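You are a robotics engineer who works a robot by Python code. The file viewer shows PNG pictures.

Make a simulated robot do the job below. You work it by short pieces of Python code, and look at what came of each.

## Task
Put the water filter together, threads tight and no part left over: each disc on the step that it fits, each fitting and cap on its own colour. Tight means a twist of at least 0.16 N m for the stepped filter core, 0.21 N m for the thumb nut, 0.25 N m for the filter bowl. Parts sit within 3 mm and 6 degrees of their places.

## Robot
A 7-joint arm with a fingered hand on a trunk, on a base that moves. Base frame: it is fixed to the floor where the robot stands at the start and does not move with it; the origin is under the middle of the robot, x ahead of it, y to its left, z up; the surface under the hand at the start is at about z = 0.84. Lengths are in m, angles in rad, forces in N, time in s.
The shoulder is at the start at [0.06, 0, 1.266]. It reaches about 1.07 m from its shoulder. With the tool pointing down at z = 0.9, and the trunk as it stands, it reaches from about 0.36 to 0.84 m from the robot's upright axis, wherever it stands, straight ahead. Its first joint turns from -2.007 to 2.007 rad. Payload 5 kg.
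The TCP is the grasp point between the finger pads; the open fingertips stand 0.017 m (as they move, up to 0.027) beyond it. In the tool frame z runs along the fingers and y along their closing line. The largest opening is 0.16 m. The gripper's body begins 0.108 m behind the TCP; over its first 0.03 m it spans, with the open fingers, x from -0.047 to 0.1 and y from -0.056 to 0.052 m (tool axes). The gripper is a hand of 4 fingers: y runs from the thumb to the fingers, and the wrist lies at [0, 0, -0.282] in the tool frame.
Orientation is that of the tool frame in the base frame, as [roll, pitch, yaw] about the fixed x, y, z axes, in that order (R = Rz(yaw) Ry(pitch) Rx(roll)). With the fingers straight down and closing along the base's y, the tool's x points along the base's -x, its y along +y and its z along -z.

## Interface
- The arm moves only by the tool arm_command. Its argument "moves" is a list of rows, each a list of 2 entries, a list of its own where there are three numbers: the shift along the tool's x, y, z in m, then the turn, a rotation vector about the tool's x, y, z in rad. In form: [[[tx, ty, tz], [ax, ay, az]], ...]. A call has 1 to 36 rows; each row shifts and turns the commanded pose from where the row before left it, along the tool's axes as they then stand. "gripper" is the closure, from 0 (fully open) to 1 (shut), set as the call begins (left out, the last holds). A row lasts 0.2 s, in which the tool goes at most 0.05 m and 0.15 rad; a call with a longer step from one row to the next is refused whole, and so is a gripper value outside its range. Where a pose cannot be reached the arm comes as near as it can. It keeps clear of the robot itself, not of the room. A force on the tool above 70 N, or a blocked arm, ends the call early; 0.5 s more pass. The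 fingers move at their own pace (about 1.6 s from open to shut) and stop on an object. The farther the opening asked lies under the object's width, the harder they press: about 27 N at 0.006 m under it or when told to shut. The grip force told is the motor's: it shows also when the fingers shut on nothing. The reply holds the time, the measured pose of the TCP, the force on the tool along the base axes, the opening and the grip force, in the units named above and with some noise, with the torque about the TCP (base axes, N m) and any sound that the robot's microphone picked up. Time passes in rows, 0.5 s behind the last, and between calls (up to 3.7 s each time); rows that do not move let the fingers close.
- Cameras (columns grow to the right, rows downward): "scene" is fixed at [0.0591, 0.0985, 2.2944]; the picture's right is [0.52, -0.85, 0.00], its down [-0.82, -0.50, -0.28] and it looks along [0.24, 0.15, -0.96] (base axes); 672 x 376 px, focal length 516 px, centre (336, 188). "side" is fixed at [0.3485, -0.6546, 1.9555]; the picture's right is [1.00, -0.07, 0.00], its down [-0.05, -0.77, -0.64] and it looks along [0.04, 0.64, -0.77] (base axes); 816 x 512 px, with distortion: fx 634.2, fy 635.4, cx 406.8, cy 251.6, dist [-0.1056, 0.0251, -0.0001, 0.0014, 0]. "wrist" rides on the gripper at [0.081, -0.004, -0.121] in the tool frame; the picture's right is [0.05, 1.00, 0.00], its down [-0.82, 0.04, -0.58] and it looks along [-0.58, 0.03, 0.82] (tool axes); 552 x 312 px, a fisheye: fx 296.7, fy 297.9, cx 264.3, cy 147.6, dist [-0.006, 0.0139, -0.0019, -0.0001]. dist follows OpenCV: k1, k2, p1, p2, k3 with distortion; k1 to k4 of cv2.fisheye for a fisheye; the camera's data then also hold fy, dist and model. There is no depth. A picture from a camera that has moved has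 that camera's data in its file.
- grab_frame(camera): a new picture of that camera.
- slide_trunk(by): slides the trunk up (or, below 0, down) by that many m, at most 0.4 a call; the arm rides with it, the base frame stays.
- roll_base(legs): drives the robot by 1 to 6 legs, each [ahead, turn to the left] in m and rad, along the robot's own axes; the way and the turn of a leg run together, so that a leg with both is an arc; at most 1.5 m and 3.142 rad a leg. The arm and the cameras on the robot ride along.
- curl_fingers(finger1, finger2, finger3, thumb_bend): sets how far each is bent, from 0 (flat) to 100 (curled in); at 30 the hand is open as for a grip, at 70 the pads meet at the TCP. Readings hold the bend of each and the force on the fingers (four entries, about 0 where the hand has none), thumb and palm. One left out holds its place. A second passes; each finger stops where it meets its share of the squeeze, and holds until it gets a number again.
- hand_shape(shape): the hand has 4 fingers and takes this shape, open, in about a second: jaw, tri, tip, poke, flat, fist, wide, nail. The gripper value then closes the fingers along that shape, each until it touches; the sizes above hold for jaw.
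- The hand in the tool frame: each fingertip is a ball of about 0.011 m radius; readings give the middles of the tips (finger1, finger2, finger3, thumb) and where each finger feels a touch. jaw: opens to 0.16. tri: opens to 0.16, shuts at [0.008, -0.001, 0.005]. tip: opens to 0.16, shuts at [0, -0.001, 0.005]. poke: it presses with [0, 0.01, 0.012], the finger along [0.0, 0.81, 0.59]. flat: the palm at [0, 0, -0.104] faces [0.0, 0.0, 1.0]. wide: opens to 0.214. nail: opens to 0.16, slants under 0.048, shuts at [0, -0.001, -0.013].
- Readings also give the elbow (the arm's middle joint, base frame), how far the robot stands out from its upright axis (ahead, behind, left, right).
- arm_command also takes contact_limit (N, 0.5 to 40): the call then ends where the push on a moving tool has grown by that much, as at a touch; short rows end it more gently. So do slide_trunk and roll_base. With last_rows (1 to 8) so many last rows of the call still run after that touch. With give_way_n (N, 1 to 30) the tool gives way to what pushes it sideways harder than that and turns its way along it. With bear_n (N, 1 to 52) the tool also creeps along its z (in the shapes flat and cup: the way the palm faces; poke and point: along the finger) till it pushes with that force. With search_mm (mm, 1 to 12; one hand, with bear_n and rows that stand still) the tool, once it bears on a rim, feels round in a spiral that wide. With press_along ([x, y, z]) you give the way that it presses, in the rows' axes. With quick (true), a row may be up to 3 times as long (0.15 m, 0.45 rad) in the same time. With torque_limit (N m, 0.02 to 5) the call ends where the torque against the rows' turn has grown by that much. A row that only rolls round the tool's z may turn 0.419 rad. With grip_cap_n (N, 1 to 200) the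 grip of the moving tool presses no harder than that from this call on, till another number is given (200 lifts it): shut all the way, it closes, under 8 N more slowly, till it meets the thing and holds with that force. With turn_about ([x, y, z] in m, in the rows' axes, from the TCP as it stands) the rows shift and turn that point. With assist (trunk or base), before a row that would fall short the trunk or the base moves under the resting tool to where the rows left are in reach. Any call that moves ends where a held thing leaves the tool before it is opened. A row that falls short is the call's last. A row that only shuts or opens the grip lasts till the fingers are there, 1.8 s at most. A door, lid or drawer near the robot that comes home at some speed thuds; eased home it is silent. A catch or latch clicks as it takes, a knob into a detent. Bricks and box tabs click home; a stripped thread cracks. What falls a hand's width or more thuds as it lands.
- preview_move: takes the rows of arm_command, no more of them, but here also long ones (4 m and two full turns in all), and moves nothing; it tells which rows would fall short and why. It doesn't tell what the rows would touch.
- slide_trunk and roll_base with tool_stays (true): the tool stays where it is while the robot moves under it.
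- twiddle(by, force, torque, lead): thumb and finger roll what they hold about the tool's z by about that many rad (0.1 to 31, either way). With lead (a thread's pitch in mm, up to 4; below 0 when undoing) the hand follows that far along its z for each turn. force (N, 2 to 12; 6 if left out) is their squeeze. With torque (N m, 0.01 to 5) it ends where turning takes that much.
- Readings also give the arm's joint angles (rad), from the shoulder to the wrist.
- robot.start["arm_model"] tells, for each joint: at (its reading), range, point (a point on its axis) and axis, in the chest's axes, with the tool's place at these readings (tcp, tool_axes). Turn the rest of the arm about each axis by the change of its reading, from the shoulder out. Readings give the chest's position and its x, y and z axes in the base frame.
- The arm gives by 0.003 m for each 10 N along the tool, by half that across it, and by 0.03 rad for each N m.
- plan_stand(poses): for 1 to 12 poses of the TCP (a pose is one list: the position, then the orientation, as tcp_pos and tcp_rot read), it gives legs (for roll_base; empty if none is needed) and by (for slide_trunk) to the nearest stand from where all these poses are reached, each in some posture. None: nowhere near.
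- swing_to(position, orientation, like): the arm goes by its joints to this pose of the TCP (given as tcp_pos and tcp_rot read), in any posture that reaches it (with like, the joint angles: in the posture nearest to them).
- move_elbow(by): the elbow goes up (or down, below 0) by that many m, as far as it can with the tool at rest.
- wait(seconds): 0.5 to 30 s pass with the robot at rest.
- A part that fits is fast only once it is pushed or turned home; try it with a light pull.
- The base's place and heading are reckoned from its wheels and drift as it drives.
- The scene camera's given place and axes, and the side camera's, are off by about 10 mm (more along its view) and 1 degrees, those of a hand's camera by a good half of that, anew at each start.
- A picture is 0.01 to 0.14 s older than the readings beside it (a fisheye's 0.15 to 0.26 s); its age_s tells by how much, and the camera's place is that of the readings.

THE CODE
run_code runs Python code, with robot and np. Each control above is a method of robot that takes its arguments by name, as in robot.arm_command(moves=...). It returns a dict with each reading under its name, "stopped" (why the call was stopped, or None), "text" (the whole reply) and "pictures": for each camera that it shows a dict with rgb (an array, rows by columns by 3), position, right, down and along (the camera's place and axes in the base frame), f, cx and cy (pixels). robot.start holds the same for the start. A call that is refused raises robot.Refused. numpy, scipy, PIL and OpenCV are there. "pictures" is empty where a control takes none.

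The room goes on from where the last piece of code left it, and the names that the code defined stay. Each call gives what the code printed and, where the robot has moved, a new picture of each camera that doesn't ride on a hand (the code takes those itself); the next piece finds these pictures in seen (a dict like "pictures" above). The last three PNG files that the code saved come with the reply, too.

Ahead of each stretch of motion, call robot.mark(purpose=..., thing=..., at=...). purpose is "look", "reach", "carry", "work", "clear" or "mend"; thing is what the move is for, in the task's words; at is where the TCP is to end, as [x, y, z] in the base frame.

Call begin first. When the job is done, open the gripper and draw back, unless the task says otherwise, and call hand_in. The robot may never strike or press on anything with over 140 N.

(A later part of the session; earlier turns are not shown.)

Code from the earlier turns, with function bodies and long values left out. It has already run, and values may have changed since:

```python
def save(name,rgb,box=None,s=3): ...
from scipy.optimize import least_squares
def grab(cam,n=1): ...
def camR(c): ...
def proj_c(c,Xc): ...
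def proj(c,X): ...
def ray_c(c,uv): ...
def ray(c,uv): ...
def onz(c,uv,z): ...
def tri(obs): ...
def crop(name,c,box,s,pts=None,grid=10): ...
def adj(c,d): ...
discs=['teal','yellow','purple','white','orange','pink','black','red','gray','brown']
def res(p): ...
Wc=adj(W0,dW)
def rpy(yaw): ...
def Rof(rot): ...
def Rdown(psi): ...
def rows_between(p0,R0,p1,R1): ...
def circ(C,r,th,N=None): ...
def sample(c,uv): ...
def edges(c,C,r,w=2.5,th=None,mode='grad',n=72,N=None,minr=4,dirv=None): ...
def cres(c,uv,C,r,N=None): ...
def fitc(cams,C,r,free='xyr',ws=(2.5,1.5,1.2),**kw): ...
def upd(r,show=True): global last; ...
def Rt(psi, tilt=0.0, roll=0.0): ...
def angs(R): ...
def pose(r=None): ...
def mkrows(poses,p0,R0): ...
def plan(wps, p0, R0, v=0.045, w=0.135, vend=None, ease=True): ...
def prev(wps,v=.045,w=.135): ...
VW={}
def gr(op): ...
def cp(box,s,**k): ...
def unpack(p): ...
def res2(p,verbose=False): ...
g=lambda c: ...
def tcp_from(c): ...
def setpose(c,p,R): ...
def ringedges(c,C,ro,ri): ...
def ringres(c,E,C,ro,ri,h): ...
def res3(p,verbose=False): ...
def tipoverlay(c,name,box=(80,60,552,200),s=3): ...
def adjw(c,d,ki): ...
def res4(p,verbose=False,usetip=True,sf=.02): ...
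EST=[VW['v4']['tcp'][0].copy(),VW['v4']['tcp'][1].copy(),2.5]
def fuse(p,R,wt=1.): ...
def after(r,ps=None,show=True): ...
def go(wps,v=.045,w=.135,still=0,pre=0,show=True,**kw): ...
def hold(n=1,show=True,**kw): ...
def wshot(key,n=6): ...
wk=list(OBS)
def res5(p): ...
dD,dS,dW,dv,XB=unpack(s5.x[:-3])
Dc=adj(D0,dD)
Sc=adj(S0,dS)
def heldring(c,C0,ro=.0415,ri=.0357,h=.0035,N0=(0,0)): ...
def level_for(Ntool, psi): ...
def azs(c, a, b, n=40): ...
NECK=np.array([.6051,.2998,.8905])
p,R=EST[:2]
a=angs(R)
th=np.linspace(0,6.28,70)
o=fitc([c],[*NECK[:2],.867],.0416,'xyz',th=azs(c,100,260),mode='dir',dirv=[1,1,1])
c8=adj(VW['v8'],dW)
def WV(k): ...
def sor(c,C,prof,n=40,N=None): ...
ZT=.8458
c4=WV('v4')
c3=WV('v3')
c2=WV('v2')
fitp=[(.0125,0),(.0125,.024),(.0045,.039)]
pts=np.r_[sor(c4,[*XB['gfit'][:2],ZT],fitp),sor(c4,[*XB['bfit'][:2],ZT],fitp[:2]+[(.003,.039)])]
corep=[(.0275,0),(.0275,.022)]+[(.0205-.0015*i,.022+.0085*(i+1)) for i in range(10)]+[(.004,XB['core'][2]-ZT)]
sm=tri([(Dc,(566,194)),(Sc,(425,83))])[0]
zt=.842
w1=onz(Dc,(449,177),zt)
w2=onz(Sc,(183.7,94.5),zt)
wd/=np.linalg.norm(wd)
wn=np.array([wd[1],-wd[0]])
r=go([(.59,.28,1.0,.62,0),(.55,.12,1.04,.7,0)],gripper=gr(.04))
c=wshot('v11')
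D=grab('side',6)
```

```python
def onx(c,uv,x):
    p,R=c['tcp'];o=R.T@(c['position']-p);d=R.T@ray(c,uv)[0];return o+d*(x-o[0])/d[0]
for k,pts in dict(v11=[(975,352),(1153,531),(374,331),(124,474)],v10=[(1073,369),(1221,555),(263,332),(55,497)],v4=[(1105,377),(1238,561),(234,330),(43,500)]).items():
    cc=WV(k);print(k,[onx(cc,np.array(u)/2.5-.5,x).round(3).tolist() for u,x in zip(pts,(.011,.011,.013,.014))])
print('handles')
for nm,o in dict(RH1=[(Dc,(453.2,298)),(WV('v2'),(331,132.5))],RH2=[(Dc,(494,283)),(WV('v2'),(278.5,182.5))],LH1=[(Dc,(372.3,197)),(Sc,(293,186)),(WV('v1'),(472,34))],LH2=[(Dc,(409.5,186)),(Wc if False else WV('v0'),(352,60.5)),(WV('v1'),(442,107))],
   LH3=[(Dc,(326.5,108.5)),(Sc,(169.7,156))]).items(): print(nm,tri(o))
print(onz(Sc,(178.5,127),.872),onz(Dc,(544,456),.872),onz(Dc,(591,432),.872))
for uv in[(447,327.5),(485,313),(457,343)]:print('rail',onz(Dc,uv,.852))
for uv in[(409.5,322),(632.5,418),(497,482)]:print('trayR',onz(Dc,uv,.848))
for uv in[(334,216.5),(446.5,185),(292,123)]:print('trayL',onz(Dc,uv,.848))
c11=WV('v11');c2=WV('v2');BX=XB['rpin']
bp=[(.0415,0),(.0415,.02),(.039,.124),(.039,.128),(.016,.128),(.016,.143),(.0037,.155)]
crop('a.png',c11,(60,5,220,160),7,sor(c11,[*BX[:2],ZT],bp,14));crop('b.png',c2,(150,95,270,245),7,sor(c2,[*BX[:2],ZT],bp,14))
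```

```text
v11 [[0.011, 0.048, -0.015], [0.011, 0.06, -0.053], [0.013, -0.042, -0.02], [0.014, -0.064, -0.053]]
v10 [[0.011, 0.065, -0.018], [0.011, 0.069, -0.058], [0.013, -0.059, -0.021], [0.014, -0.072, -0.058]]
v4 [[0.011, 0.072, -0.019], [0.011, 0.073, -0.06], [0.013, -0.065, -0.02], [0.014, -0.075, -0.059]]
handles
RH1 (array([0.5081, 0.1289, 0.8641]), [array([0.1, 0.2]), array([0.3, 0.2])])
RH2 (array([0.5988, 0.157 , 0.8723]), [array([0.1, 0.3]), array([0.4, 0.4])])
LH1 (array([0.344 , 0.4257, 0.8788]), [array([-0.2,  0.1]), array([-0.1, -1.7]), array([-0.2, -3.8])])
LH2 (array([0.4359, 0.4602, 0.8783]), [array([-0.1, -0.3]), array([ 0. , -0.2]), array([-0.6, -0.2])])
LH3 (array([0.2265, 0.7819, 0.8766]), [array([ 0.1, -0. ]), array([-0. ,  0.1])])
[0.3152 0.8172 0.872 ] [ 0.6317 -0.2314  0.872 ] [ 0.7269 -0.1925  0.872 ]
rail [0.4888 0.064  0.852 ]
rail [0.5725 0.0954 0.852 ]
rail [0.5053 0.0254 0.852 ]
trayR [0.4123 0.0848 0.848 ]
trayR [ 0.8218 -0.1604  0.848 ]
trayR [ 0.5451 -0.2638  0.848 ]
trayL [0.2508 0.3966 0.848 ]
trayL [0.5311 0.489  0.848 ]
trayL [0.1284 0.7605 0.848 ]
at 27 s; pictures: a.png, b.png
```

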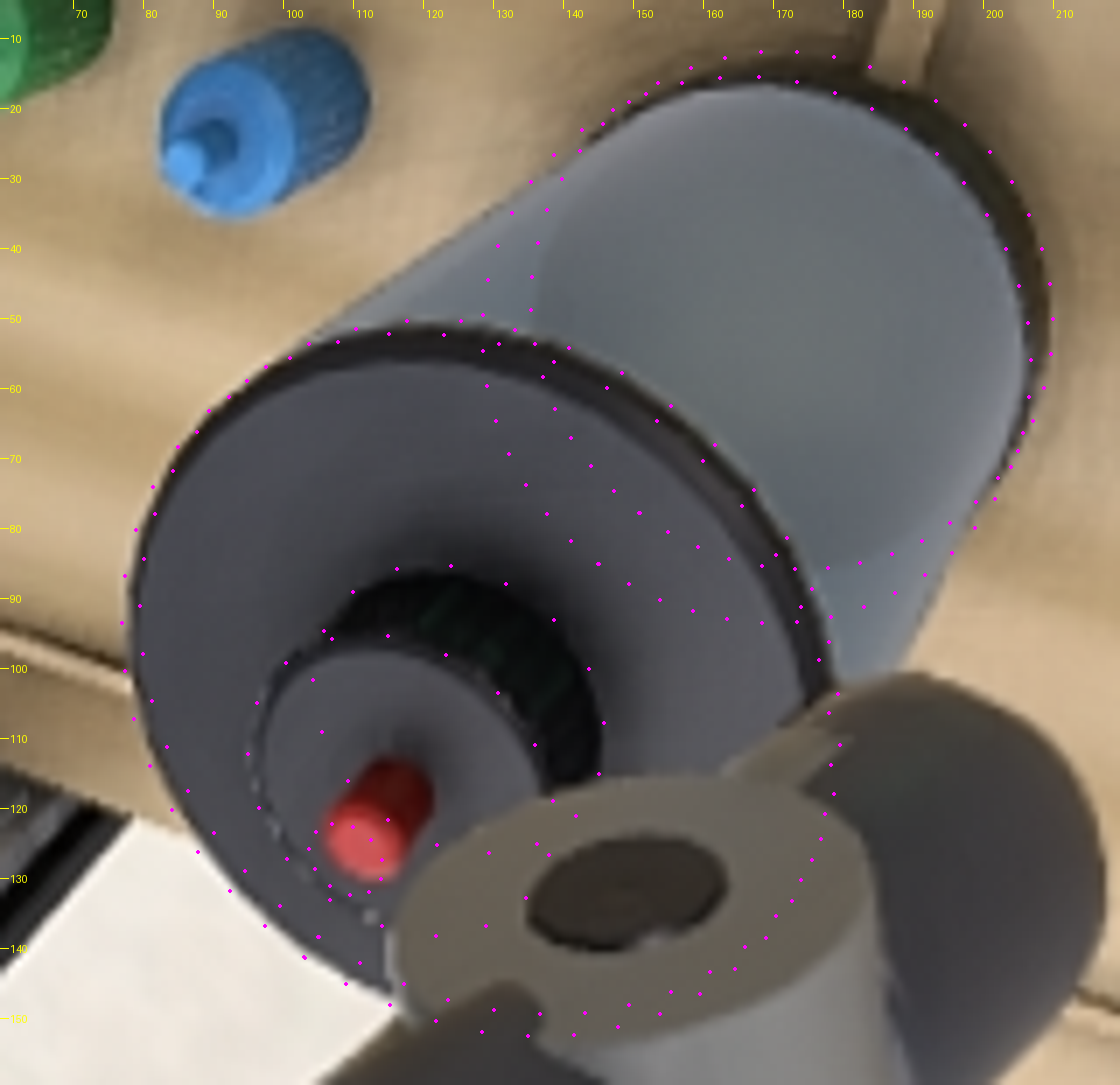

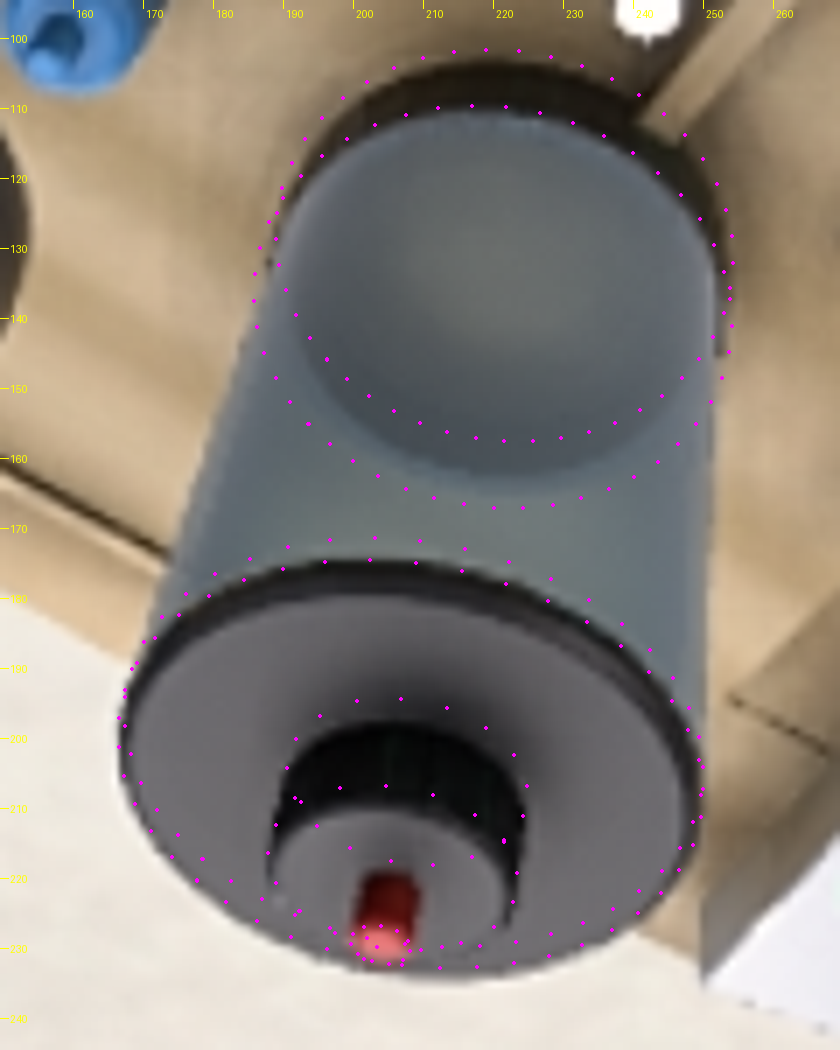

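```python
def seg(a,b,r,n=None):
    a=np.array(a,float);b=np.array(b,float);n=n or max(2,int(np.linalg.norm(a-b)/.006)+1)
    return np.c_[np.linspace(a,b,n),np.full(n,r)]
def hand(o,spare=0):
    k=(o-.04)/.06;H={}
    ft=[0,o/2+.0105,.006];fd=[0,.048+.024*k,-.016];fp=[0,.06+.013*k,-.056];fb=[0,.045,-.10]
    H['f2']=np.r_[seg(ft,fd,.0115),seg(fd,fp,.014),seg(fp,fb,.015)]
    tt=[0,-o/2-.013,.0045];td=[0,-.042-.023*k,-.02];tp=[0,-.064-.011*k,-.055];tb=[0,-.04,-.11]
    H['th']=np.r_[seg(tt,td,.012),seg(td,tp,.0165),seg(tp,tb,.017)]
    A=np.array([[.122,-.012],[.108,-.04],[.083,-.07],[.045,-.10]]);B=np.array([[.094,.004],[.092,-.025],[.078,-.06],[.045,-.10]]);S=A*(1-spare)+B*spare
    for nm,x in(('f1',.03),('f3',-.03)):
        H[nm]=np.concatenate([seg([x,*S[i]],[x,*S[i+1]],r) for i,r in enumerate((.0115,.014,.015))])
    H['palm']=np.concatenate([seg([x,-.035,z],[x,.032,z],.02) for x in(-.029,-.01,.01,.029) for z in(-.124,-.15)])
    H['box']=np.concatenate([seg([-.052,y,-.13],[-.052,y,-.17],.013) for y in(-.012,.012)])
    H['cam']=np.r_[seg([.04,-.004,-.125],[.081,-.004,-.123],.009),[[.083,-.004,-.123,.02]]]
    H['wrist']=np.r_[seg([0,0,-.16],[0,0,-.24],.045),[[0,0,-.282,.06]]]
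    return H
def sd_cyl(C,r,z0,z1):
    def f(P):
        a=np.hypot(P[:,0]-C[0],P[:,1]-C[1])-r;b=np.maximum(z0-P[:,2],P[:,2]-z1)
        return np.hypot(np.maximum(a,0),np.maximum(b,0))+np.minimum(np.maximum(a,b),0)
    return f
def sd_box(a,b,hw,z0,z1):
    a=np.array(a[:2]);b=np.array(b[:2]);m=(a+b)/2;L=np.linalg.norm(b-a);u=(b-a)/L;v=np.array([-u[1],u[0]])
    def f(P):
        d=np.c_[abs((P[:,:2]-m)@u)-L/2,abs((P[:,:2]-m)@v)-hw,np.maximum(z0-P[:,2],P[:,2]-z1)]
        return np.linalg.norm(np.maximum(d,0),axis=1)+np.minimum(d.max(1),0)
    return f
def uni(*fs): return lambda P:np.min([f(P) for f in fs],axis=0)
def o_core(C,z): return uni(sd_cyl(C,.027,z,z+.022),*[sd_cyl(C,.02-.0015*i,z,z+.022+.0087*(i+1)) for i in range(10)],sd_cyl(C,.004,z,z+.126))
def o_bowl(C,z): return uni(sd_cyl(C,.0405,z,z+.02),sd_cyl(C,.0385,z,z+.132),sd_cyl(C,.015,z,z+.147),sd_cyl(C,.004,z,z+.157))
def o_fit(C,z,cap=False): return uni(sd_cyl(C,.012,z,z+.027),sd_cyl(C,.008 if cap else .005,z,z+(.044 if cap else .039)))
ZH=.8672;GSP=np.array([.640,.2293]);BSP=np.array([.5712,.3705])
W1=w1[:2]
ENV=dict(bowl=o_bowl(XB['rpin'],ZT),core=o_core(XB['core'],ZT),gfit=o_fit(XB['gfit'],ZT),bfit=o_fit(XB['bfit'],ZT),
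 gcap=sd_cyl(XB['gcap'],.008,ZT,ZT+.0145),bcap=sd_cyl(XB['bcap'],.008,ZT,ZT+.0145),rcap=sd_cyl(XB['rcap'],.008,ZT,ZT+.0145),nut=sd_cyl(XB['nut'],.016,ZT,ZT+.016),
 head=sd_box((XB['A']+XB['B'])/2,(XB['C']+XB['Dn'])/2,.054,.84,ZH),neck=sd_cyl(NECK,.035,.86,.8905),
 RH=sd_box((.506,.123),(.599,.157),.004,.84,.873),RH2=sd_box((.632,-.231),(.727,-.192),.004,.84,.873),LH=sd_box((.344,.4257),(.436,.460),.005,.84,.878),LH2=sd_box((.2265,.782),(.318,.816),.005,.84,.878),
 rail1=sd_box((.4888,.064),(.5725,.0954),.004,.84,.853),rail2=sd_box((.5053,.0254),(.589,.057),.004,.84,.853),
 glass=lambda P:.772-P[:,:2]@wn, wall=sd_box(W1+wn*.1,W1+wn*.1+wd*1.5,.1,0,3),
 mull=sd_box((.80,-.035),(.82,-.085),.012,0,3),shelf=sd_box(W1-wn*.105+wd*.03,W1-wn*.105+wd*1.,.108,1.36,1.9))
for n in discs: ENV[n]=sd_cyl(XB[n],.0285,ZT,.8575)
def clear(p,R,o,skip=(),spare=0,env=None,top=2):
    H=hand(o,spare);out=[]
    for hn,S in H.items():
        P=p+S[:,:3]@R.T
        for en,f in (env or ENV).items():
            if en in skip: continue
            out.append((round(float((f(P)-S[:,3]).min())*1e3,1),hn,en))
    out.sort();return out[:top]
def scan(nm,p,o,skip,psis,tilt=0,roll=0,env=None):
    print('--',nm,'tilt',tilt)
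    print('; '.join('%.1f:%s/%s'%(a,'%g %s-%s'%clear(np.array(p),Rt(a,tilt,roll),o,skip,0,env)[0],'%g'%clear(np.array(p),Rt(a,tilt,roll),o,skip,1,env)[0][0]) for a in psis))
PS=np.arange(-2.6,2.1,.3)
scan('bfit',[*XB['bfit'][:2],.868],.04,['bfit'],PS)
scan('bfit nocore',[*XB['bfit'][:2],.868],.04,['bfit','core','gfit'],PS)
scan('bfit nocore',[*XB['bfit'][:2],.868],.04,['bfit','core','gfit'],PS,.2)
scan('gfit',[*XB['gfit'][:2],.868],.04,['gfit'],PS)
scan('gfit nocore',[*XB['gfit'][:2],.868],.04,['gfit','core'],PS)
scan('gcap',[*XB['gcap'][:2],.864],.032,['gcap','gfit'],PS)
scan('bcap',[*XB['bcap'][:2],.864],.032,['bcap'],PS)
scan('core',[*XB['core'][:2],.955],.035,['core'],PS)
```

```text
-- bfit tilt 0
-2.6:-22.8 th-bowl/-22.8; -2.3:-5.2 palm-bowl/-5.2; -2.0:-4.7 palm-bowl/-4.7; -1.7:-7.4 cam-bowl/-7.4; -1.4:-21.8 cam-bowl/-21.8; -1.1:-10.8 cam-bowl/-10.8; -0.8:-7.9 f1-bowl/-7.9; -0.5:-24.4 f1-bowl/-24.4; -0.2:-46.1 f1-bowl/-46.1; 0.1:-35.3 f1-bowl/-34.7; 0.4:-37.1 f3-bowl/-36.5; 0.7:-44.5 f3-bowl/-44.5; 1.0:-23.1 f3-bowl/-23; 1.3:-15.3 f1-core/-15.3; 1.6:-13.6 f3-core/-15.3; 1.9:-9.9 f3-core/-15.3
-- bfit nocore tilt 0
-2.6:-22.8 th-bowl/-22.8; -2.3:-5.2 palm-bowl/-5.2; -2.0:-4.7 palm-bowl/-4.7; -1.7:-7.4 cam-bowl/-7.4; -1.4:-21.8 cam-bowl/-21.8; -1.1:-10.8 cam-bowl/-10.8; -0.8:-7.9 f1-bowl/-7.9; -0.5:-24.4 f1-bowl/-24.4; -0.2:-46.1 f1-bowl/-46.1; 0.1:-35.3 f1-bowl/-34.7; 0.4:-37.1 f3-bowl/-36.5; 0.7:-44.5 f3-bowl/-44.5; 1.0:-23.1 f3-bowl/-23; 1.3:-7 f3-bowl/-7; 1.6:3.1 palm-bowl/3.1; 1.9:4.4 palm-bowl/4.4
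-- bfit nocore tilt 0.2
-2.6:-30.6 th-bowl/-30.6; -2.3:-16.8 th-bowl/-16.8; -2.0:-14 palm-bowl/-14; -1.7:-21.9 cam-bowl/-21.9; -1.4:-25.7 cam-bowl/-25.7; -1.1:-25.7 cam-bowl/-25.7; -0.8:-27.2 f1-bowl/-27.2; -0.5:-40.7 f1-bowl/-39.3; -0.2:-46.7 f1-bowl/-49.5; 0.1:-26.7 f2-bowl/-30.9; 0.4:-49.9 f3-bowl/-45.5; 0.7:-29.6 f3-bowl/-33.5; 1.0:-6 f3-bowl/-8.4; 1.3:13 f3-bowl/8; 1.6:22.8 box-bowl/22.8; 1.9:23.7 box-bowl/23.7
-- gfit tilt 0
-2.6:-6.3 th-bfit/-6.3; -2.3:3.6 th-bfit/3.6; -2.0:12.6 f1-mull/14.1; -1.7:-2.6 f1-mull/9.3; -1.4:0.6 cam-bowl/0.6; -1.1:-5.4 f3-mull/6.4; -0.8:20.5 f2-bfit/20.5; -0.5:11 f1-bowl/11; -0.2:-20.3 f1-bowl/-10.1; 0.1:-33.2 f1-bowl/-10.7; 0.4:-33.3 f3-bowl/-12.3; 0.7:-20.2 f3-bowl/-10; 1.0:-10 f1-core/5.8; 1.3:-16.7 f3-core/2.2; 1.6:2.5 f3-core/4.8; 1.9:33.9 th-bfit/28.3
-- gfit nocore tilt 0
-2.6:-6.3 th-bfit/-6.3; -2.3:3.6 th-bfit/3.6; -2.0:12.6 f1-mull/14.1; -1.7:-2.6 f1-mull/9.3; -1.4:0.6 cam-bowl/0.6; -1.1:-5.4 f3-mull/6.4; -0.8:20.5 f2-bfit/20.5; -0.5:11 f1-bowl/11; -0.2:-20.3 f1-bowl/-10.1; 0.1:-33.2 f1-bowl/-10.7; 0.4:-33.3 f3-bowl/-12.3; 0.7:-20.2 f3-bowl/-10; 1.0:9.8 f2-bfit/9.8; 1.3:19.4 f2-bfit/19.4; 1.6:28.3 f2-bfit/28.3; 1.9:33.9 th-bfit/33.9
-- gcap tilt 0
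-2.6:19.7 f2-RH2/-0.3; -2.3:24.9 f2-RH2/0.4; -2.0:35.2 f1-mull/20; -1.7:5.1 f1-mull/16.3; -1.4:-11.9 f1-mull/14.9; -1.1:-9 f3-mull/17.2; -0.8:-10.6 f3-mull/14.6; -0.5:9.4 f3-mull/21.1; -0.2:18.3 f1-bfit/4.9; 0.1:-4 f1-bfit/-14.2; 0.4:7.7 f3-bfit/6.7; 0.7:-2.1 f3-bfit/-14.7; 1.0:23.7 f3-bfit/10; 1.3:26.6 f3-core/38.8; 1.6:49.6 th-mull/49.6; 1.9:45.7 th-mull/41.4
-- bcap tilt 0
-2.6:-25.9 f1-core/-16.2; -2.3:-8.1 f3-core/-4.5; -2.0:-16 f3-core/-16.8; -1.7:-0.7 f2-rail1/-4.5; -1.4:-1.7 f3-bowl/-2.7; -1.1:3.7 f1-RH/-4.4; -0.8:-8.5 f3-RH/-0.9; -0.5:16.4 f3-RH/-2.2; -0.2:29.7 f2-RH/22.5; 0.1:25.1 th-rail1/25.1; 0.4:16.7 th-rail1/16.7; 0.7:8.5 th-rail1/8.5; 1.0:1.4 th-rail1/1.4; 1.3:-2.8 th-rail1/-2.8; 1.6:0.7 th-rail1/0.7; 1.9:8.4 th-rail1/8.4
-- core tilt 0
-2.6:60.6 cam-bowl/60.6; -2.3:62.3 cam-bowl/57.4; -2.0:42.5 f1-bowl/31.1; -1.7:14.3 f1-bowl/2.8; -1.4:-16.7 f1-bowl/-22.8; -1.1:-22.3 f1-bowl/-31; -0.8:-22.3 f3-bowl/-21.2; -0.5:-22.3 f3-bowl/-32; -0.2:0.7 f3-bowl/-9.2; 0.1:30.3 f3-bowl/19.2; 0.4:57.2 f3-bowl/46.3; 0.7:66.1 th-bowl/66.1; 1.0:54.3 th-bowl/54.3; 1.3:41.3 th-bowl/41.3; 1.6:27.9 th-bowl/27.9; 1.9:17.2 th-bowl/17.2
at 27 s; pictures: none, as the robot has not moved
```

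```python
E2={k:v for k,v in ENV.items() if k not in('core','gfit','bfit','gcap','bcap')};E2['core']=o_core(NECK,ZH)
PS=np.arange(-1.1,2.1,.25)
for tl in(0,.17):
    scan('place blue',[*BSP,ZH+.022],.036,[],PS,tl,env=E2)
    scan('place green',[*GSP,ZH+.022],.036,[],PS,tl,env=E2)
scan('place bcap',[*BSP,ZH+.028+.018],.03,[],PS,0,env=E2)
scan('place gcap',[*GSP,ZH+.028+.018],.03,[],PS,0,env=E2)
E3=dict(E2);E3['gfit']=o_fit(GSP,ZH,True);E3['bfit']=o_fit(BSP,ZH,True)
for tl in(0,.17):
    scan('disc1',[*NECK[:2],ZH+.022+.018],.06,['core','neck'],PS,tl,env=E3)
scan('core place',[*NECK[:2],ZH+.11],.03,['core'],PS,0,env=E2)
for n in discs:
    scan(n,[*XB[n][:2],.8665],.062,[n]+discs[:discs.index(n)],np.arange(-.5,2.2,.25),.17 if n in('teal','yellow','purple') else 0)
```

```text
-- place blue tilt 0
-1.1:-25.3 f3-glass/1.9; -0.9:-24.6 f3-glass/0.6; -0.6:-16.2 f3-glass/4.5; -0.4:-0.6 f3-glass/4.5; -0.1:5.2 f2-head/5.2; 0.1:-3.4 th-core/-3.4; 0.4:-12.9 th-core/-12.9; 0.6:-8.2 th-core/-8.2; 0.9:3.3 th-neck/3.3; 1.1:4.7 f2-head/4.7; 1.4:4.5 f2-head/4.5; 1.6:4.5 f2-head/4.5; 1.9:-0.7 cam-core/-0.7
-- place green tilt 0
-1.1:-44.3 f3-glass/-17; -0.9:-43.6 f3-glass/-18.3; -0.6:-35.1 f3-glass/-13.6; -0.4:-19.5 f3-glass/-3.1; -0.1:-10.1 f1-core/-16.7; 0.1:-16.1 f1-core/-18.4; 0.4:-6.6 f2-core/-16.8; 0.6:-8.3 f3-core/-16.8; 0.9:-17.3 f3-core/-19.6; 1.1:-1.2 f3-core/-7.6; 1.4:4.5 f2-head/4.5; 1.6:4.5 f2-head/4.5; 1.9:4.5 f2-head/4.5
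-- place blue tilt 0.17
-1.1:-25 f3-glass/2.4; -0.9:-23.7 f3-glass/1.2; -0.6:-14.7 f3-glass/4.6; -0.4:1.3 f3-glass/4.6; -0.1:5.1 f2-head/5.1; 0.1:0.7 th-neck/0.7; 0.4:-9.3 th-core/-9.3; 0.6:-13.8 th-core/-13.8; 0.9:-3.3 th-core/-3.3; 1.1:4.7 palm-core/4.7; 1.4:-0.9 palm-core/-0.9; 1.6:3.7 palm-core/3.7; 1.9:-0.8 cam-core/-0.8
-- place green tilt 0.17
-1.1:-43.9 f3-glass/-16.6; -0.9:-42.6 f3-glass/-17.7; -0.6:-33.7 f3-glass/-12.8; -0.4:-17.6 f3-glass/-9.6; -0.1:-18.9 f1-core/-21.9; 0.1:-6.2 f1-core/-21.8; 0.4:-6.9 f2-core/-17.8; 0.6:-19.1 f3-core/-19.9; 0.9:-5.2 f3-core/-11.7; 1.1:4.6 f2-head/-7.7; 1.4:4.6 f2-head/4.6; 1.6:4.6 f2-head/4.6; 1.9:4.6 f2-head/4.6
-- place bcap tilt 0
-1.1:-25.3 f3-glass/1.9; -0.9:-24.6 f3-glass/0.6; -0.6:-16.2 f3-glass/5.4; -0.4:-0.6 f3-glass/15.8; -0.1:15.9 th-core/15.9; 0.1:1.3 th-core/1.3; 0.4:-8.4 th-core/-8.4; 0.6:-3.4 th-core/-3.4; 0.9:10.3 th-core/10.3; 1.1:18.8 th-neck/18.8; 1.4:24.2 th-neck/24.2; 1.6:28.4 cam-core/28.4; 1.9:23.1 cam-core/23.1
-- place gcap tilt 0
-1.1:-44.3 f3-glass/-17; -0.9:-43.6 f3-glass/-18.3; -0.6:-35.1 f3-glass/-13.6; -0.4:-19.5 f3-glass/-3.1; -0.1:-7 f1-core/-7.4; 0.1:-12.8 f1-core/-14.7; 0.4:-1.7 f2-core/-1.7; 0.6:-3.8 f3-core/-6.9; 0.9:-14.8 f3-core/-15.2; 1.1:2.1 f3-core/1.1; 1.4:18 f3-core/16.7; 1.6:15 th-glass/15; 1.9:13 th-glass/13
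-- disc1 tilt 0
-1.1:-34.3 f3-glass/-7.1; -0.9:-33.6 f3-glass/-8.3; -0.6:-25.2 f3-glass/-3.6; -0.4:-9.5 f3-glass/6.9; -0.1:12.3 f3-glass/7.8; 0.1:10.9 f2-bfit/0.3; 0.4:4.9 f2-bfit/4.9; 0.6:7.7 f2-bfit/2.2; 0.9:17.6 f2-bfit/3.4; 1.1:22.5 f2-head/17.9; 1.4:22.5 f2-head/22.5; 1.6:19.7 th-glass/19.7; 1.9:17.5 th-glass/17.5
-- disc1 tilt 0.17
-1.1:-33.9 f3-glass/-6.6; -0.9:-32.7 f3-glass/-7.8; -0.6:-23.7 f3-glass/-2.8; -0.4:-7.6 f3-glass/7.9; -0.1:14.5 f3-glass/6.5; 0.1:9 f2-bfit/-2.6; 0.4:4.6 f2-bfit/4.6; 0.6:9.1 f2-bfit/2.5; 0.9:16.5 th-gfit/4.3; 1.1:22.6 f2-head/19.7; 1.4:22.6 f2-head/22.6; 1.6:22 th-glass/22; 1.9:17.5 th-glass/17.5
-- core place tilt 0
-1.1:-34.3 f3-glass/-7.1; -0.9:-33.6 f3-glass/-8.3; -0.6:-25.2 f3-glass/-3.6; -0.4:-9.5 f3-glass/6.9; -0.1:12.3 f3-glass/22.4; 0.1:35.9 box-glass/35.9; 0.4:36.5 box-glass/36.5; 0.6:36 box-glass/36; 0.9:38.9 box-glass/38.9; 1.1:36.8 palm-glass/36.8; 1.4:30.7 th-glass/30.7; 1.6:25 th-glass/25; 1.9:23 th-glass/23
-- teal tilt 0.17
-0.5:-54.4 f3-wall/-35.5; -0.2:-35.7 f3-wall/-22.6; 0.0:-11.5 f3-wall/-4.9; 0.2:15 f1-brown/-7.4; 0.5:4.4 f1-brown/-11.5; 0.8:4.4 f1-brown/-11.5; 1.0:14.4 f3-brown/-1.4; 1.2:13.5 palm-wall/-6.9; 1.5:1.1 th-wall/-11.5; 1.8:-15.2 th-wall/-15.2; 2.0:-19.7 th-wall/-19.7
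-- yellow tilt 0.17
-0.5:-48.6 f3-wall/-29.7; -0.2:-29.9 f3-wall/-16.8; 0.0:-5.7 f3-wall/-8.4; 0.2:3.4 f2-purple/-11.5; 0.5:-0.4 f2-purple/-11.5; 0.8:0.1 f2-purple/-8; 1.0:4.3 f1-white/-6.4; 1.2:6.3 th-wall/1; 1.5:-4.2 th-wall/-4.2; 1.8:-11.1 th-wall/-11.1; 2.0:-13.9 th-wall/-13.9
-- purple tilt 0.17
-0.5:-27.9 f3-wall/-9.1; -0.2:-9.3 f3-wall/3.8; 0.0:15 f3-wall/18.8; 0.2:12.9 f2-LH2/7.8; 0.5:0.9 f2-LH2/-0; 0.8:0 f2-LH2/-12.4; 1.0:-10.2 f1-LH2/-4.5; 1.2:1.5 f1-LH2/-8.7; 1.5:-6 f3-LH2/-13.2; 1.8:-6.5 f2-white/-6.5; 2.0:-5.1 f2-white/-5.1
-- white tilt 0
-0.5:3.2 f2-LH2/3.2; -0.2:-5.6 f2-LH2/-5.6; 0.0:-9.5 f2-LH2/-9.5; 0.2:-10.3 f2-LH2/-10.3; 0.5:-10.1 f2-LH2/-10.1; 0.8:-9.3 f2-LH2/-9.3; 1.0:-4.5 f2-LH2/-4.5; 1.2:4.8 f2-LH2/1.3; 1.5:-3.6 f2-gray/-6.4; 1.8:-8.2 f2-gray/-8.2; 2.0:-8.4 f2-gray/-8.4
-- orange tilt 0
-0.5:17 f2-gray/-6.5; -0.2:9.3 f1-LH2/-6.5; 0.0:6.4 f2-gray/-6.5; 0.2:8.1 f2-gray/-10.8; 0.5:13.4 f1-nut/-10.8; 0.8:8.4 th-black/-1.9; 1.0:1 th-black/-10.8; 1.2:-2.1 th-black/-3.6; 1.5:0.1 th-black/0.1; 1.8:6.9 th-black/6.9; 2.0:16.5 th-black/16.5
-- pink tilt 0
-0.5:-4.5 th-LH/-6.5; -0.2:-9.3 th-LH/-9.3; 0.0:-14.7 th-LH/-14.7; 0.2:-15.8 th-LH/-15.8; 0.5:-15.7 th-LH/-15.7; 0.8:-14.1 th-LH/-14.1; 1.0:-8.6 th-LH/-8.6; 1.2:-0.1 th-LH/-6.5; 1.5:9.5 f1-red/-6.5; 1.8:9.5 f3-red/-6.5; 2.0:9.5 f3-red/-6.5
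-- black tilt 0
-0.5:14.3 th-rcap/14.3; -0.2:21.9 th-rcap/21.9; 0.0:20 f1-gray/15.2; 0.2:9.5 f1-gray/2.4; 0.5:9.5 f1-gray/7; 0.8:9.5 f3-gray/6.7; 1.0:9.5 f3-gray/2.5; 1.2:10.8 th-brown/10.8; 1.5:12.1 th-brown/12.1; 1.8:17.9 th-brown/17.9; 2.0:19.8 f2-rcap/5.2
-- red tilt 0
-0.5:9.5 f3-brown/6.5; -0.2:22.2 f2-rcap/21.1; 0.0:11.5 f2-rcap/11.5; 0.2:2.4 f2-rcap/2.4; 0.5:-1.2 f2-rcap/-1.2; 0.8:3.3 f2-rcap/3.3; 1.0:12.8 f2-rcap/12.8; 1.2:23.5 f2-rcap/23.5; 1.5:33.8 f2-rcap/33.8; 1.8:43.8 f2-rcap/43.8; 2.0:53.1 f2-rcap/53.1
-- gray tilt 0
-0.5:-11 f3-LH2/1.5; -0.2:-7 f2-LH2/-13.8; 0.0:-8.2 f2-LH2/-8.2; 0.2:4.1 f2-LH2/4.1; 0.5:18 f2-LH2/18; 0.8:29.2 f2-nut/29.2; 1.0:19.1 f2-nut/19.1; 1.2:8.8 f2-nut/8.8; 1.5:-1.7 f2-nut/-1.7; 1.8:-8.6 f2-nut/-8.6; 2.0:-9.7 f2-nut/-9.7
-- brown tilt 0
-0.5:-4.5 f3-wall/15.2; -0.2:13.7 f3-wall/27.7; 0.0:37.7 f3-wall/45; 0.2:51.6 box-wall/51.6; 0.5:51.1 box-wall/51.1; 0.8:52 box-wall/52; 1.0:53 palm-wall/53; 1.2:30.5 f1-rcap/35.3; 1.5:11 f1-rcap/27.3; 1.8:19.2 f1-rcap/33.2; 2.0:10.6 f3-rcap/29
at 27 s; pictures: none, as the robot has not moved
```

```python
def pathclear(wps,o,skip=(),spare=0,env=None):
    best=None
    for p,R in plan(wps,EST[0],EST[1],.012,.05):
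        x=clear(p,R,o,skip,spare,env)[0]
        if best is None or x[0]<best[0][0]: best=(x,p.round(3))
    return best
c3=WV('v3');CO=XB['core'].copy();vv=[160.5,169.5,179,189.5,200.5,211.5,223.5,235.5,248.5,263]
def topv(c,C,r): return proj(c,circ(C,r,np.linspace(0,6.28,200)))[:,1].min()
sfit=least_squares(lambda a:[topv(c3,[*CO[:2],ZT+a[0]+a[1]*(i+1)],.0198-.0015*i)-vv[i] for i in range(10)],[.022,.0087],x_scale=1e-3);print(sfit.x,sfit.fun.round(1))
psi=.7;g=np.r_[CO[:2],ZT+sfit.x[0]+5*sfit.x[1]+.007]-Rt(psi)@[0,-.0014,.0052]
wps=[(g[0]+.002,g[1]+.02,1.02,psi,0),(g[0],g[1],.985,psi,0),(*g,psi,0)]
print(g,pathclear(wps,.04,['core']),pathclear(wps,.04))
robot.mark(purpose='reach',thing='stepped filter core',at=[float(a) for a in g])
r=go(wps,v=.03)
c=wshot('k1');save('a.png',c['rgb'],None,2.5)
```

```text
[0.019 0.009] [-0.1  0.1  0.2 -0.1 -0.3  0.  -0.1  0.4  0.4 -0.5]
[ 0.5369 -0.0072  0.9221] ((47.9, 'th', 'bowl'), array([0.545, 0.081, 1.038])) ((6.7, 'th', 'core'), array([ 0.537, -0.007,  0.922]))
t 28.9 stop: None | pos [ 0.5364 -0.0074  0.9238] psi/tilt [ 0.703 -0.006  0.003] F [0.0, 1.1, 0.0] M [-0.01, -0.03, -0.01] open 0.04 grip 0.0
shot k1 tcp [ 0.5367 -0.0075  0.9236] [ 0.7032 -0.0054  0.0031]
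at 29 s; pictures: scene, side, a.png
```

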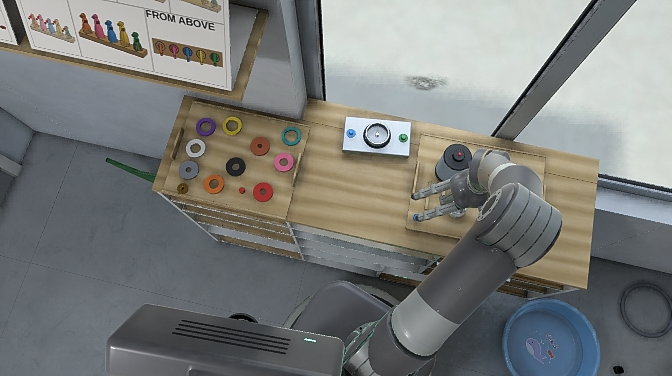

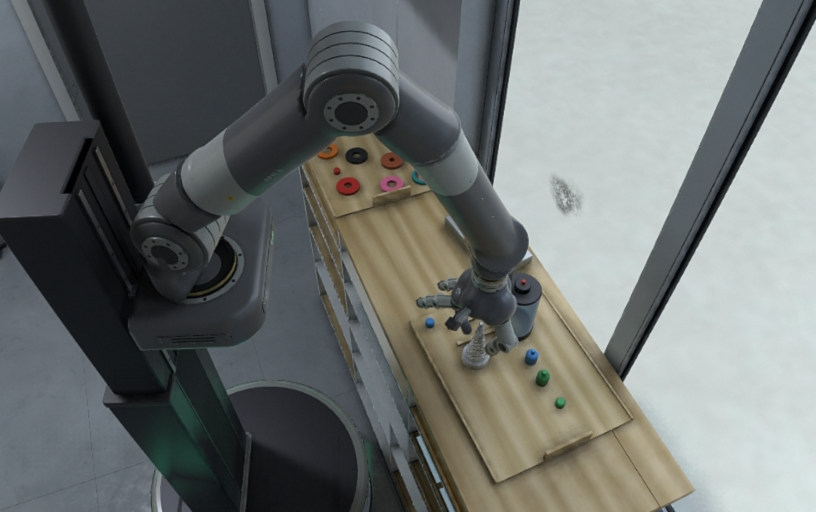

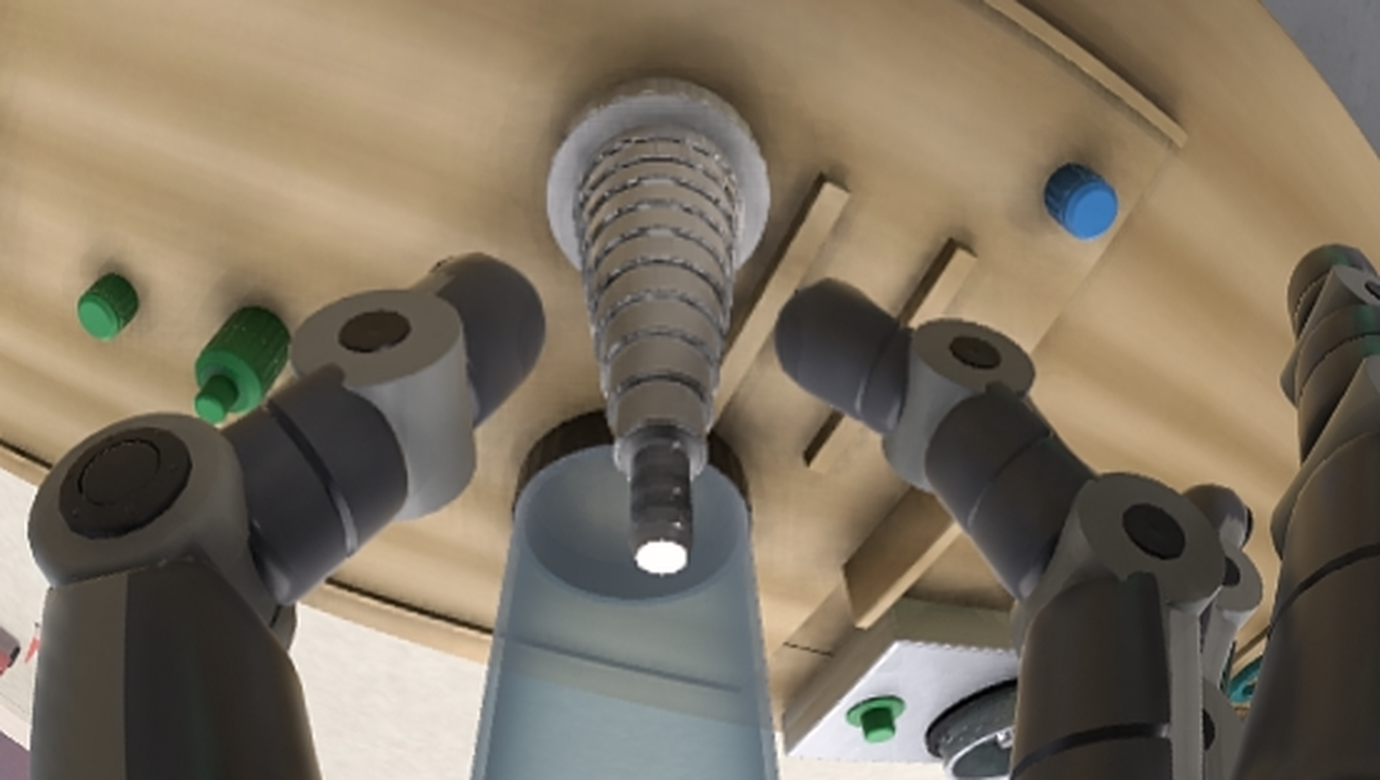

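```python
p,R=c['tcp']
def corefit(c,B,N=np.array([0,0,1.]),free='xy',rf=.0268):
    f=fitc([c],B+N*.0195,rf,free,th=np.r_[azs(c,55,125,20),azs(c,-125,-55,20),azs(c,130,230,20)],mode='dir',dirv=[0,0,-1],ws=(4,2,1.2))
    t=fitc([c],B+N*.1257,.0033,'xyr',mode='dir',dirv=[-1,-1,-1],ws=(7,3,1.5))
    return f,t
f,t=corefit(c,np.r_[CO[:2],ZT],free='xyr');print(f[:2],t[:2]);print('in tool',R.T@(f[0][:3]-p),R.T@(t[0][:3]-p))
crop('a.png',c,(200,20,330,240),6,np.r_[f[2][0],t[2][0]])
r=hold(4,gripper=gr(.019),grip_cap_n=200);print(r['fingertips'],r['bend'],r['finger forces'],r.get('touch'))
```

```text
(array([ 0.5359, -0.0085,  0.8653,  0.0263]), 0.12109181261089853) (array([ 0.5359, -0.0091,  0.9715,  0.0029]), 0.18874396954314002)
in tool [ 0.0009 -0.0001  0.0583] [ 0.0019 -0.0008 -0.0479]
t 31.0 stop: None | pos [ 0.5363 -0.0087  0.9246] psi/tilt [ 0.707 -0.004  0.006] F [0.0, -0.3, 1.4] M [0.01, -0.03, -0.03] open 0.021 grip 10.1
[[0.0305, 0.0979, 0.0023], [0.0002, 0.018, 0.0061], [-0.0302, 0.0988, 0.003], [-0.0006, -0.0232, 0.004]] [24.0, 66.0, 24.0, 64.0] [0.0, 9.3, 0.1, 0.0, 9.0, 0.1] [None, [0.0002, 0.0104, 0.0064], None, [0.0005, -0.014, 0.0071]]
at 31 s; pictures: scene, side, a.png
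```

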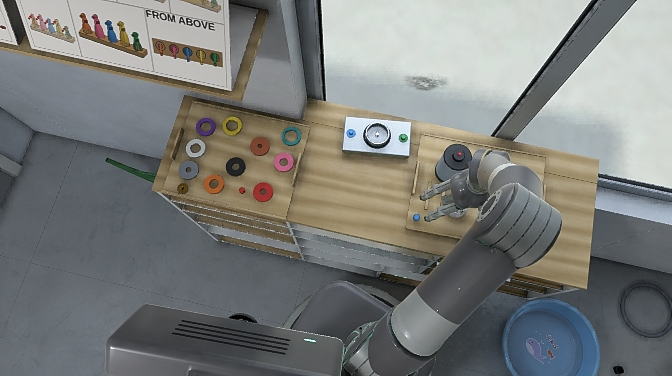

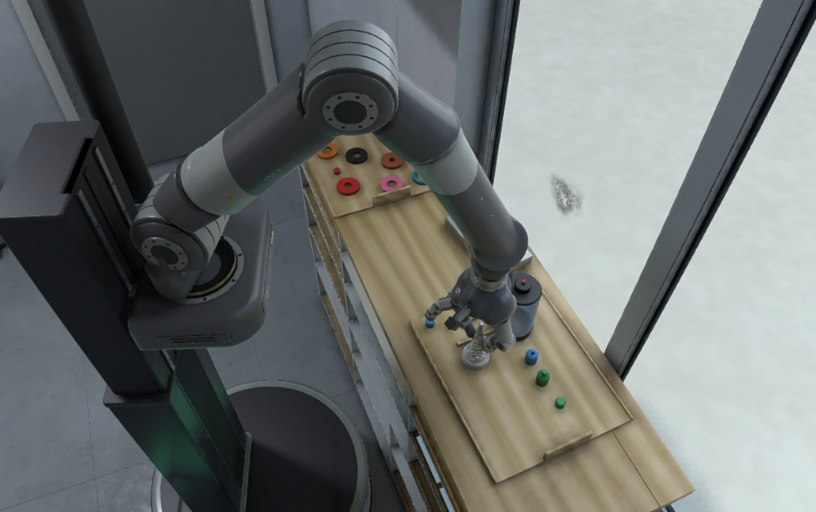

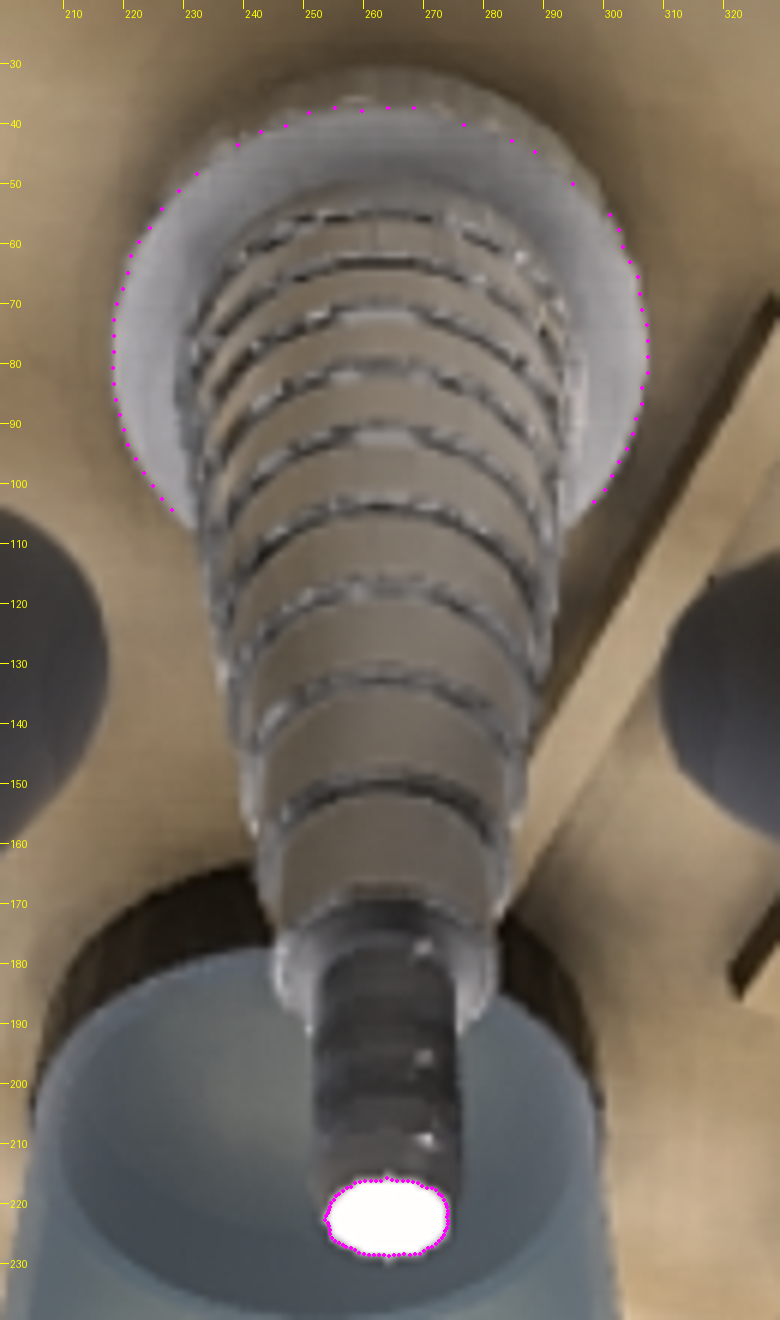

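```python
p=EST[0].copy();psi=1.3
Bt=np.array([.0009,-.0022,p[2]-ZT])
T=np.r_[NECK[:2],.9005]-Rt(psi)@Bt
wps=[(p[0],p[1],.975,.72,0),(.515,.06,1.005,.8,0),(.535,.19,1.01,1.05,0),(T[0]-.004,T[1]-.008,1.0,psi,0),(*T,psi,0)]
print(pathclear(wps,.021,['core'],1))
robot.mark(purpose='carry',thing='stepped filter core',at=[float(T[0]),float(T[1]),.95])
r=go(wps,v=.035,still=2);print(r['fingertips'],r['finger forces'],r.get('touch'),r.get('mean force'))
c=wshot('k2');save('a.png',c['rgb'],None,2.5)
```

```text
((36.7, 'th', 'glass'), array([0.603, 0.301, 0.979]))
t 34.5 stop: None | pos [0.6058 0.3027 0.9798] psi/tilt [ 1.294  0.004 -0.003] F [0.6, 0.2, -0.8] M [0.01, 0.0, -0.02] open 0.0211 grip 9.4
[[0.0298, 0.0954, 0.0054], [-0.0008, 0.0194, 0.0064], [-0.0301, 0.0944, 0.0041], [0.0004, -0.024, 0.0028]] [0.0, 6.9, 0.0, 0.0, 6.9, 0.1] [None, [0.0, 0.0109, 0.0081], None, [-0.001, -0.0143, 0.0068]] [0.31, 0.23, -1.12]
shot k2 tcp [0.606  0.3023 0.9791] [ 1.2928  0.0036 -0.0019]
at 34 s; pictures: scene, side, a.png
```

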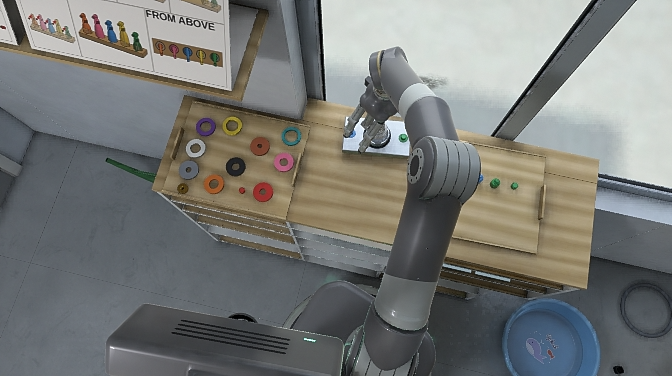

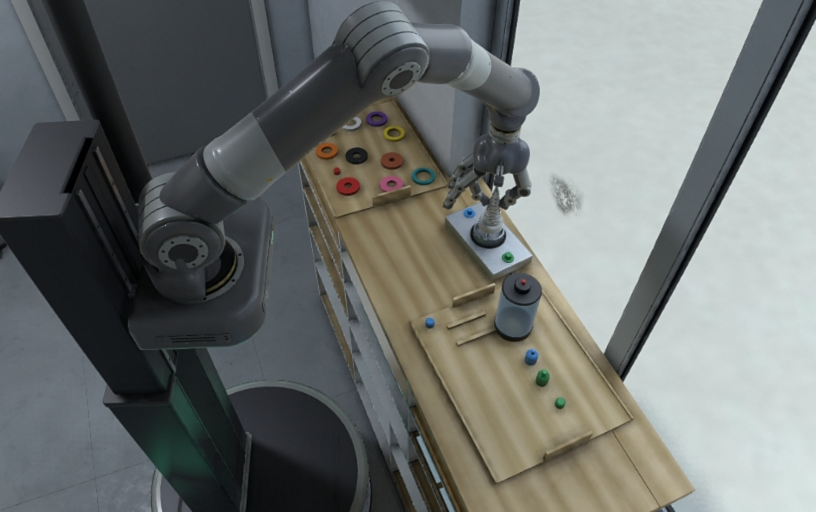

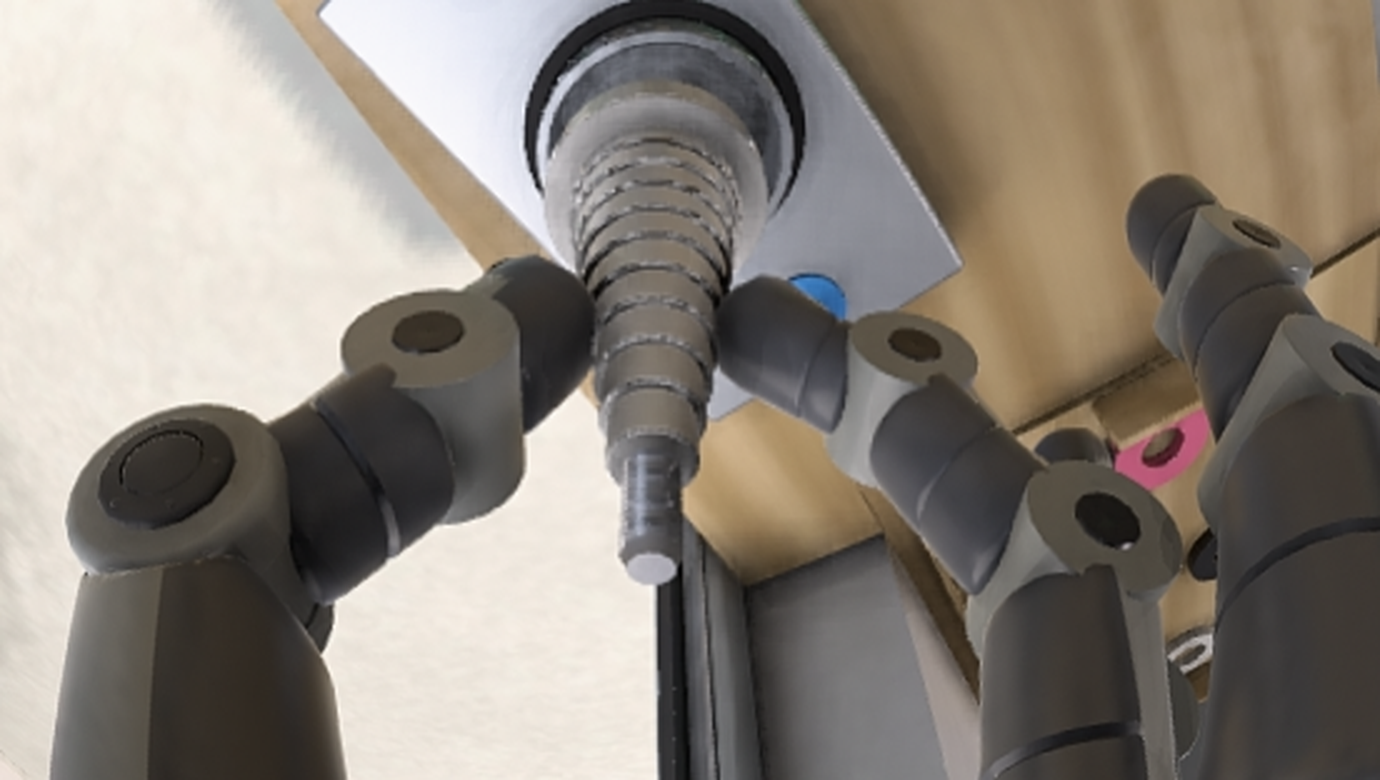

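```python
p,R=c['tcp']
crop('b.png',c,(195,0,335,245),5.5)
def corepose(c,B0,N0=np.array([0,0,1.]),show='a.png'):
    q=np.r_[B0,N0[:2]/N0[2]];B0=np.array(B0)
    for w in(5,2.5,1.5):
        N=np.r_[q[3:],1];N/=np.linalg.norm(N)
        Ef=edges(c,q[:3]+N*.0195,.0263,min(w,2.5),np.r_[azs(c,55,125,25),azs(c,-125,-55,25),azs(c,130,230,25)],N=N,minr=3)
        Et=edges(c,q[:3]+N*.1257,.0029,w,mode='dir',dirv=[-1,-1,-1],N=N,n=24)
        def f(q):
            N=np.r_[q[3:],1];N/=np.linalg.norm(N)
            return np.r_[cres(c,Ef,q[:3]+N*.0195,.0263,N),cres(c,Et,q[:3]+N*.1257,.0029,N),(q[2]-B0[2])/.002]
        s=least_squares(f,q,loss='cauchy',f_scale=.3,x_scale=[1e-3]*3+[.01]*2);q=s.x
    if show: crop(show,c,(195,0,335,245),5.5,np.r_[Ef,Et])
    return q,np.median(abs(s.fun))
B0=p+R@Bt;tp=onz(c,(260.2,227),B0[2]+.1257);N0=(tp-B0)/np.linalg.norm(tp-B0);print(B0,tp)
q,e=corepose(c,B0,N0);print('core',q,e)
ni=fitc([c],NECK,.0315,'xy',th=azs(c,85,275),mode='dir',dirv=[1,1,1]);print('neck inner',ni[:2])
no=fitc([c],NECK,.0347,'xy',th=azs(c,85,275),mode='dir',dirv=[-1,-1,-1]);print('neck outer',no[:2])
for k in('v8','v9','v10'):
    cc=WV(k);print(k,fitc([cc],NECK,.0315,'xyr',th=azs(cc,-80,80),mode='dir',dirv=[1,1,1])[:2],fitc([cc],NECK,.0347,'xyr',th=azs(cc,85,275),mode='dir',dirv=[-1,-1,-1])[:2],fitc([cc],NECK-[0,0,.0062],.004,'xyr',mode='dir',dirv=[-1,-1,-1])[0])
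```

```text
[0.6078 0.3011 0.9007] [0.608  0.3024 1.0264]
core [ 0.6064  0.3016  0.9024  0.0093 -0.0082] 0.24756477730504434
neck inner (array([0.6033, 0.3006, 0.8905, 0.0315]), 0.19451049385851304)
neck outer (array([0.6036, 0.3011, 0.8905, 0.0347]), 0.15905890226580968)
v8 (array([0.6049, 0.2997, 0.8905, 0.0319]), 0.10445485766835017) (array([0.6044, 0.2997, 0.8905, 0.0338]), 0.244704365439644) [0.6051 0.2998 0.8843 0.0041]
v9 (array([0.6056, 0.2998, 0.8905, 0.032 ]), 0.10467884957743272) (array([0.6053, 0.2997, 0.8905, 0.0343]), 0.24125069923422637) [0.6058 0.2999 0.8843 0.0041]
v10 (array([0.6054, 0.2999, 0.8905, 0.0321]), 0.10652264341236127) (array([0.6054, 0.2998, 0.8905, 0.035 ]), 0.1925834926039483) [0.6055 0.2999 0.8843 0.0042]
at 34 s; pictures: b.png, a.png
```

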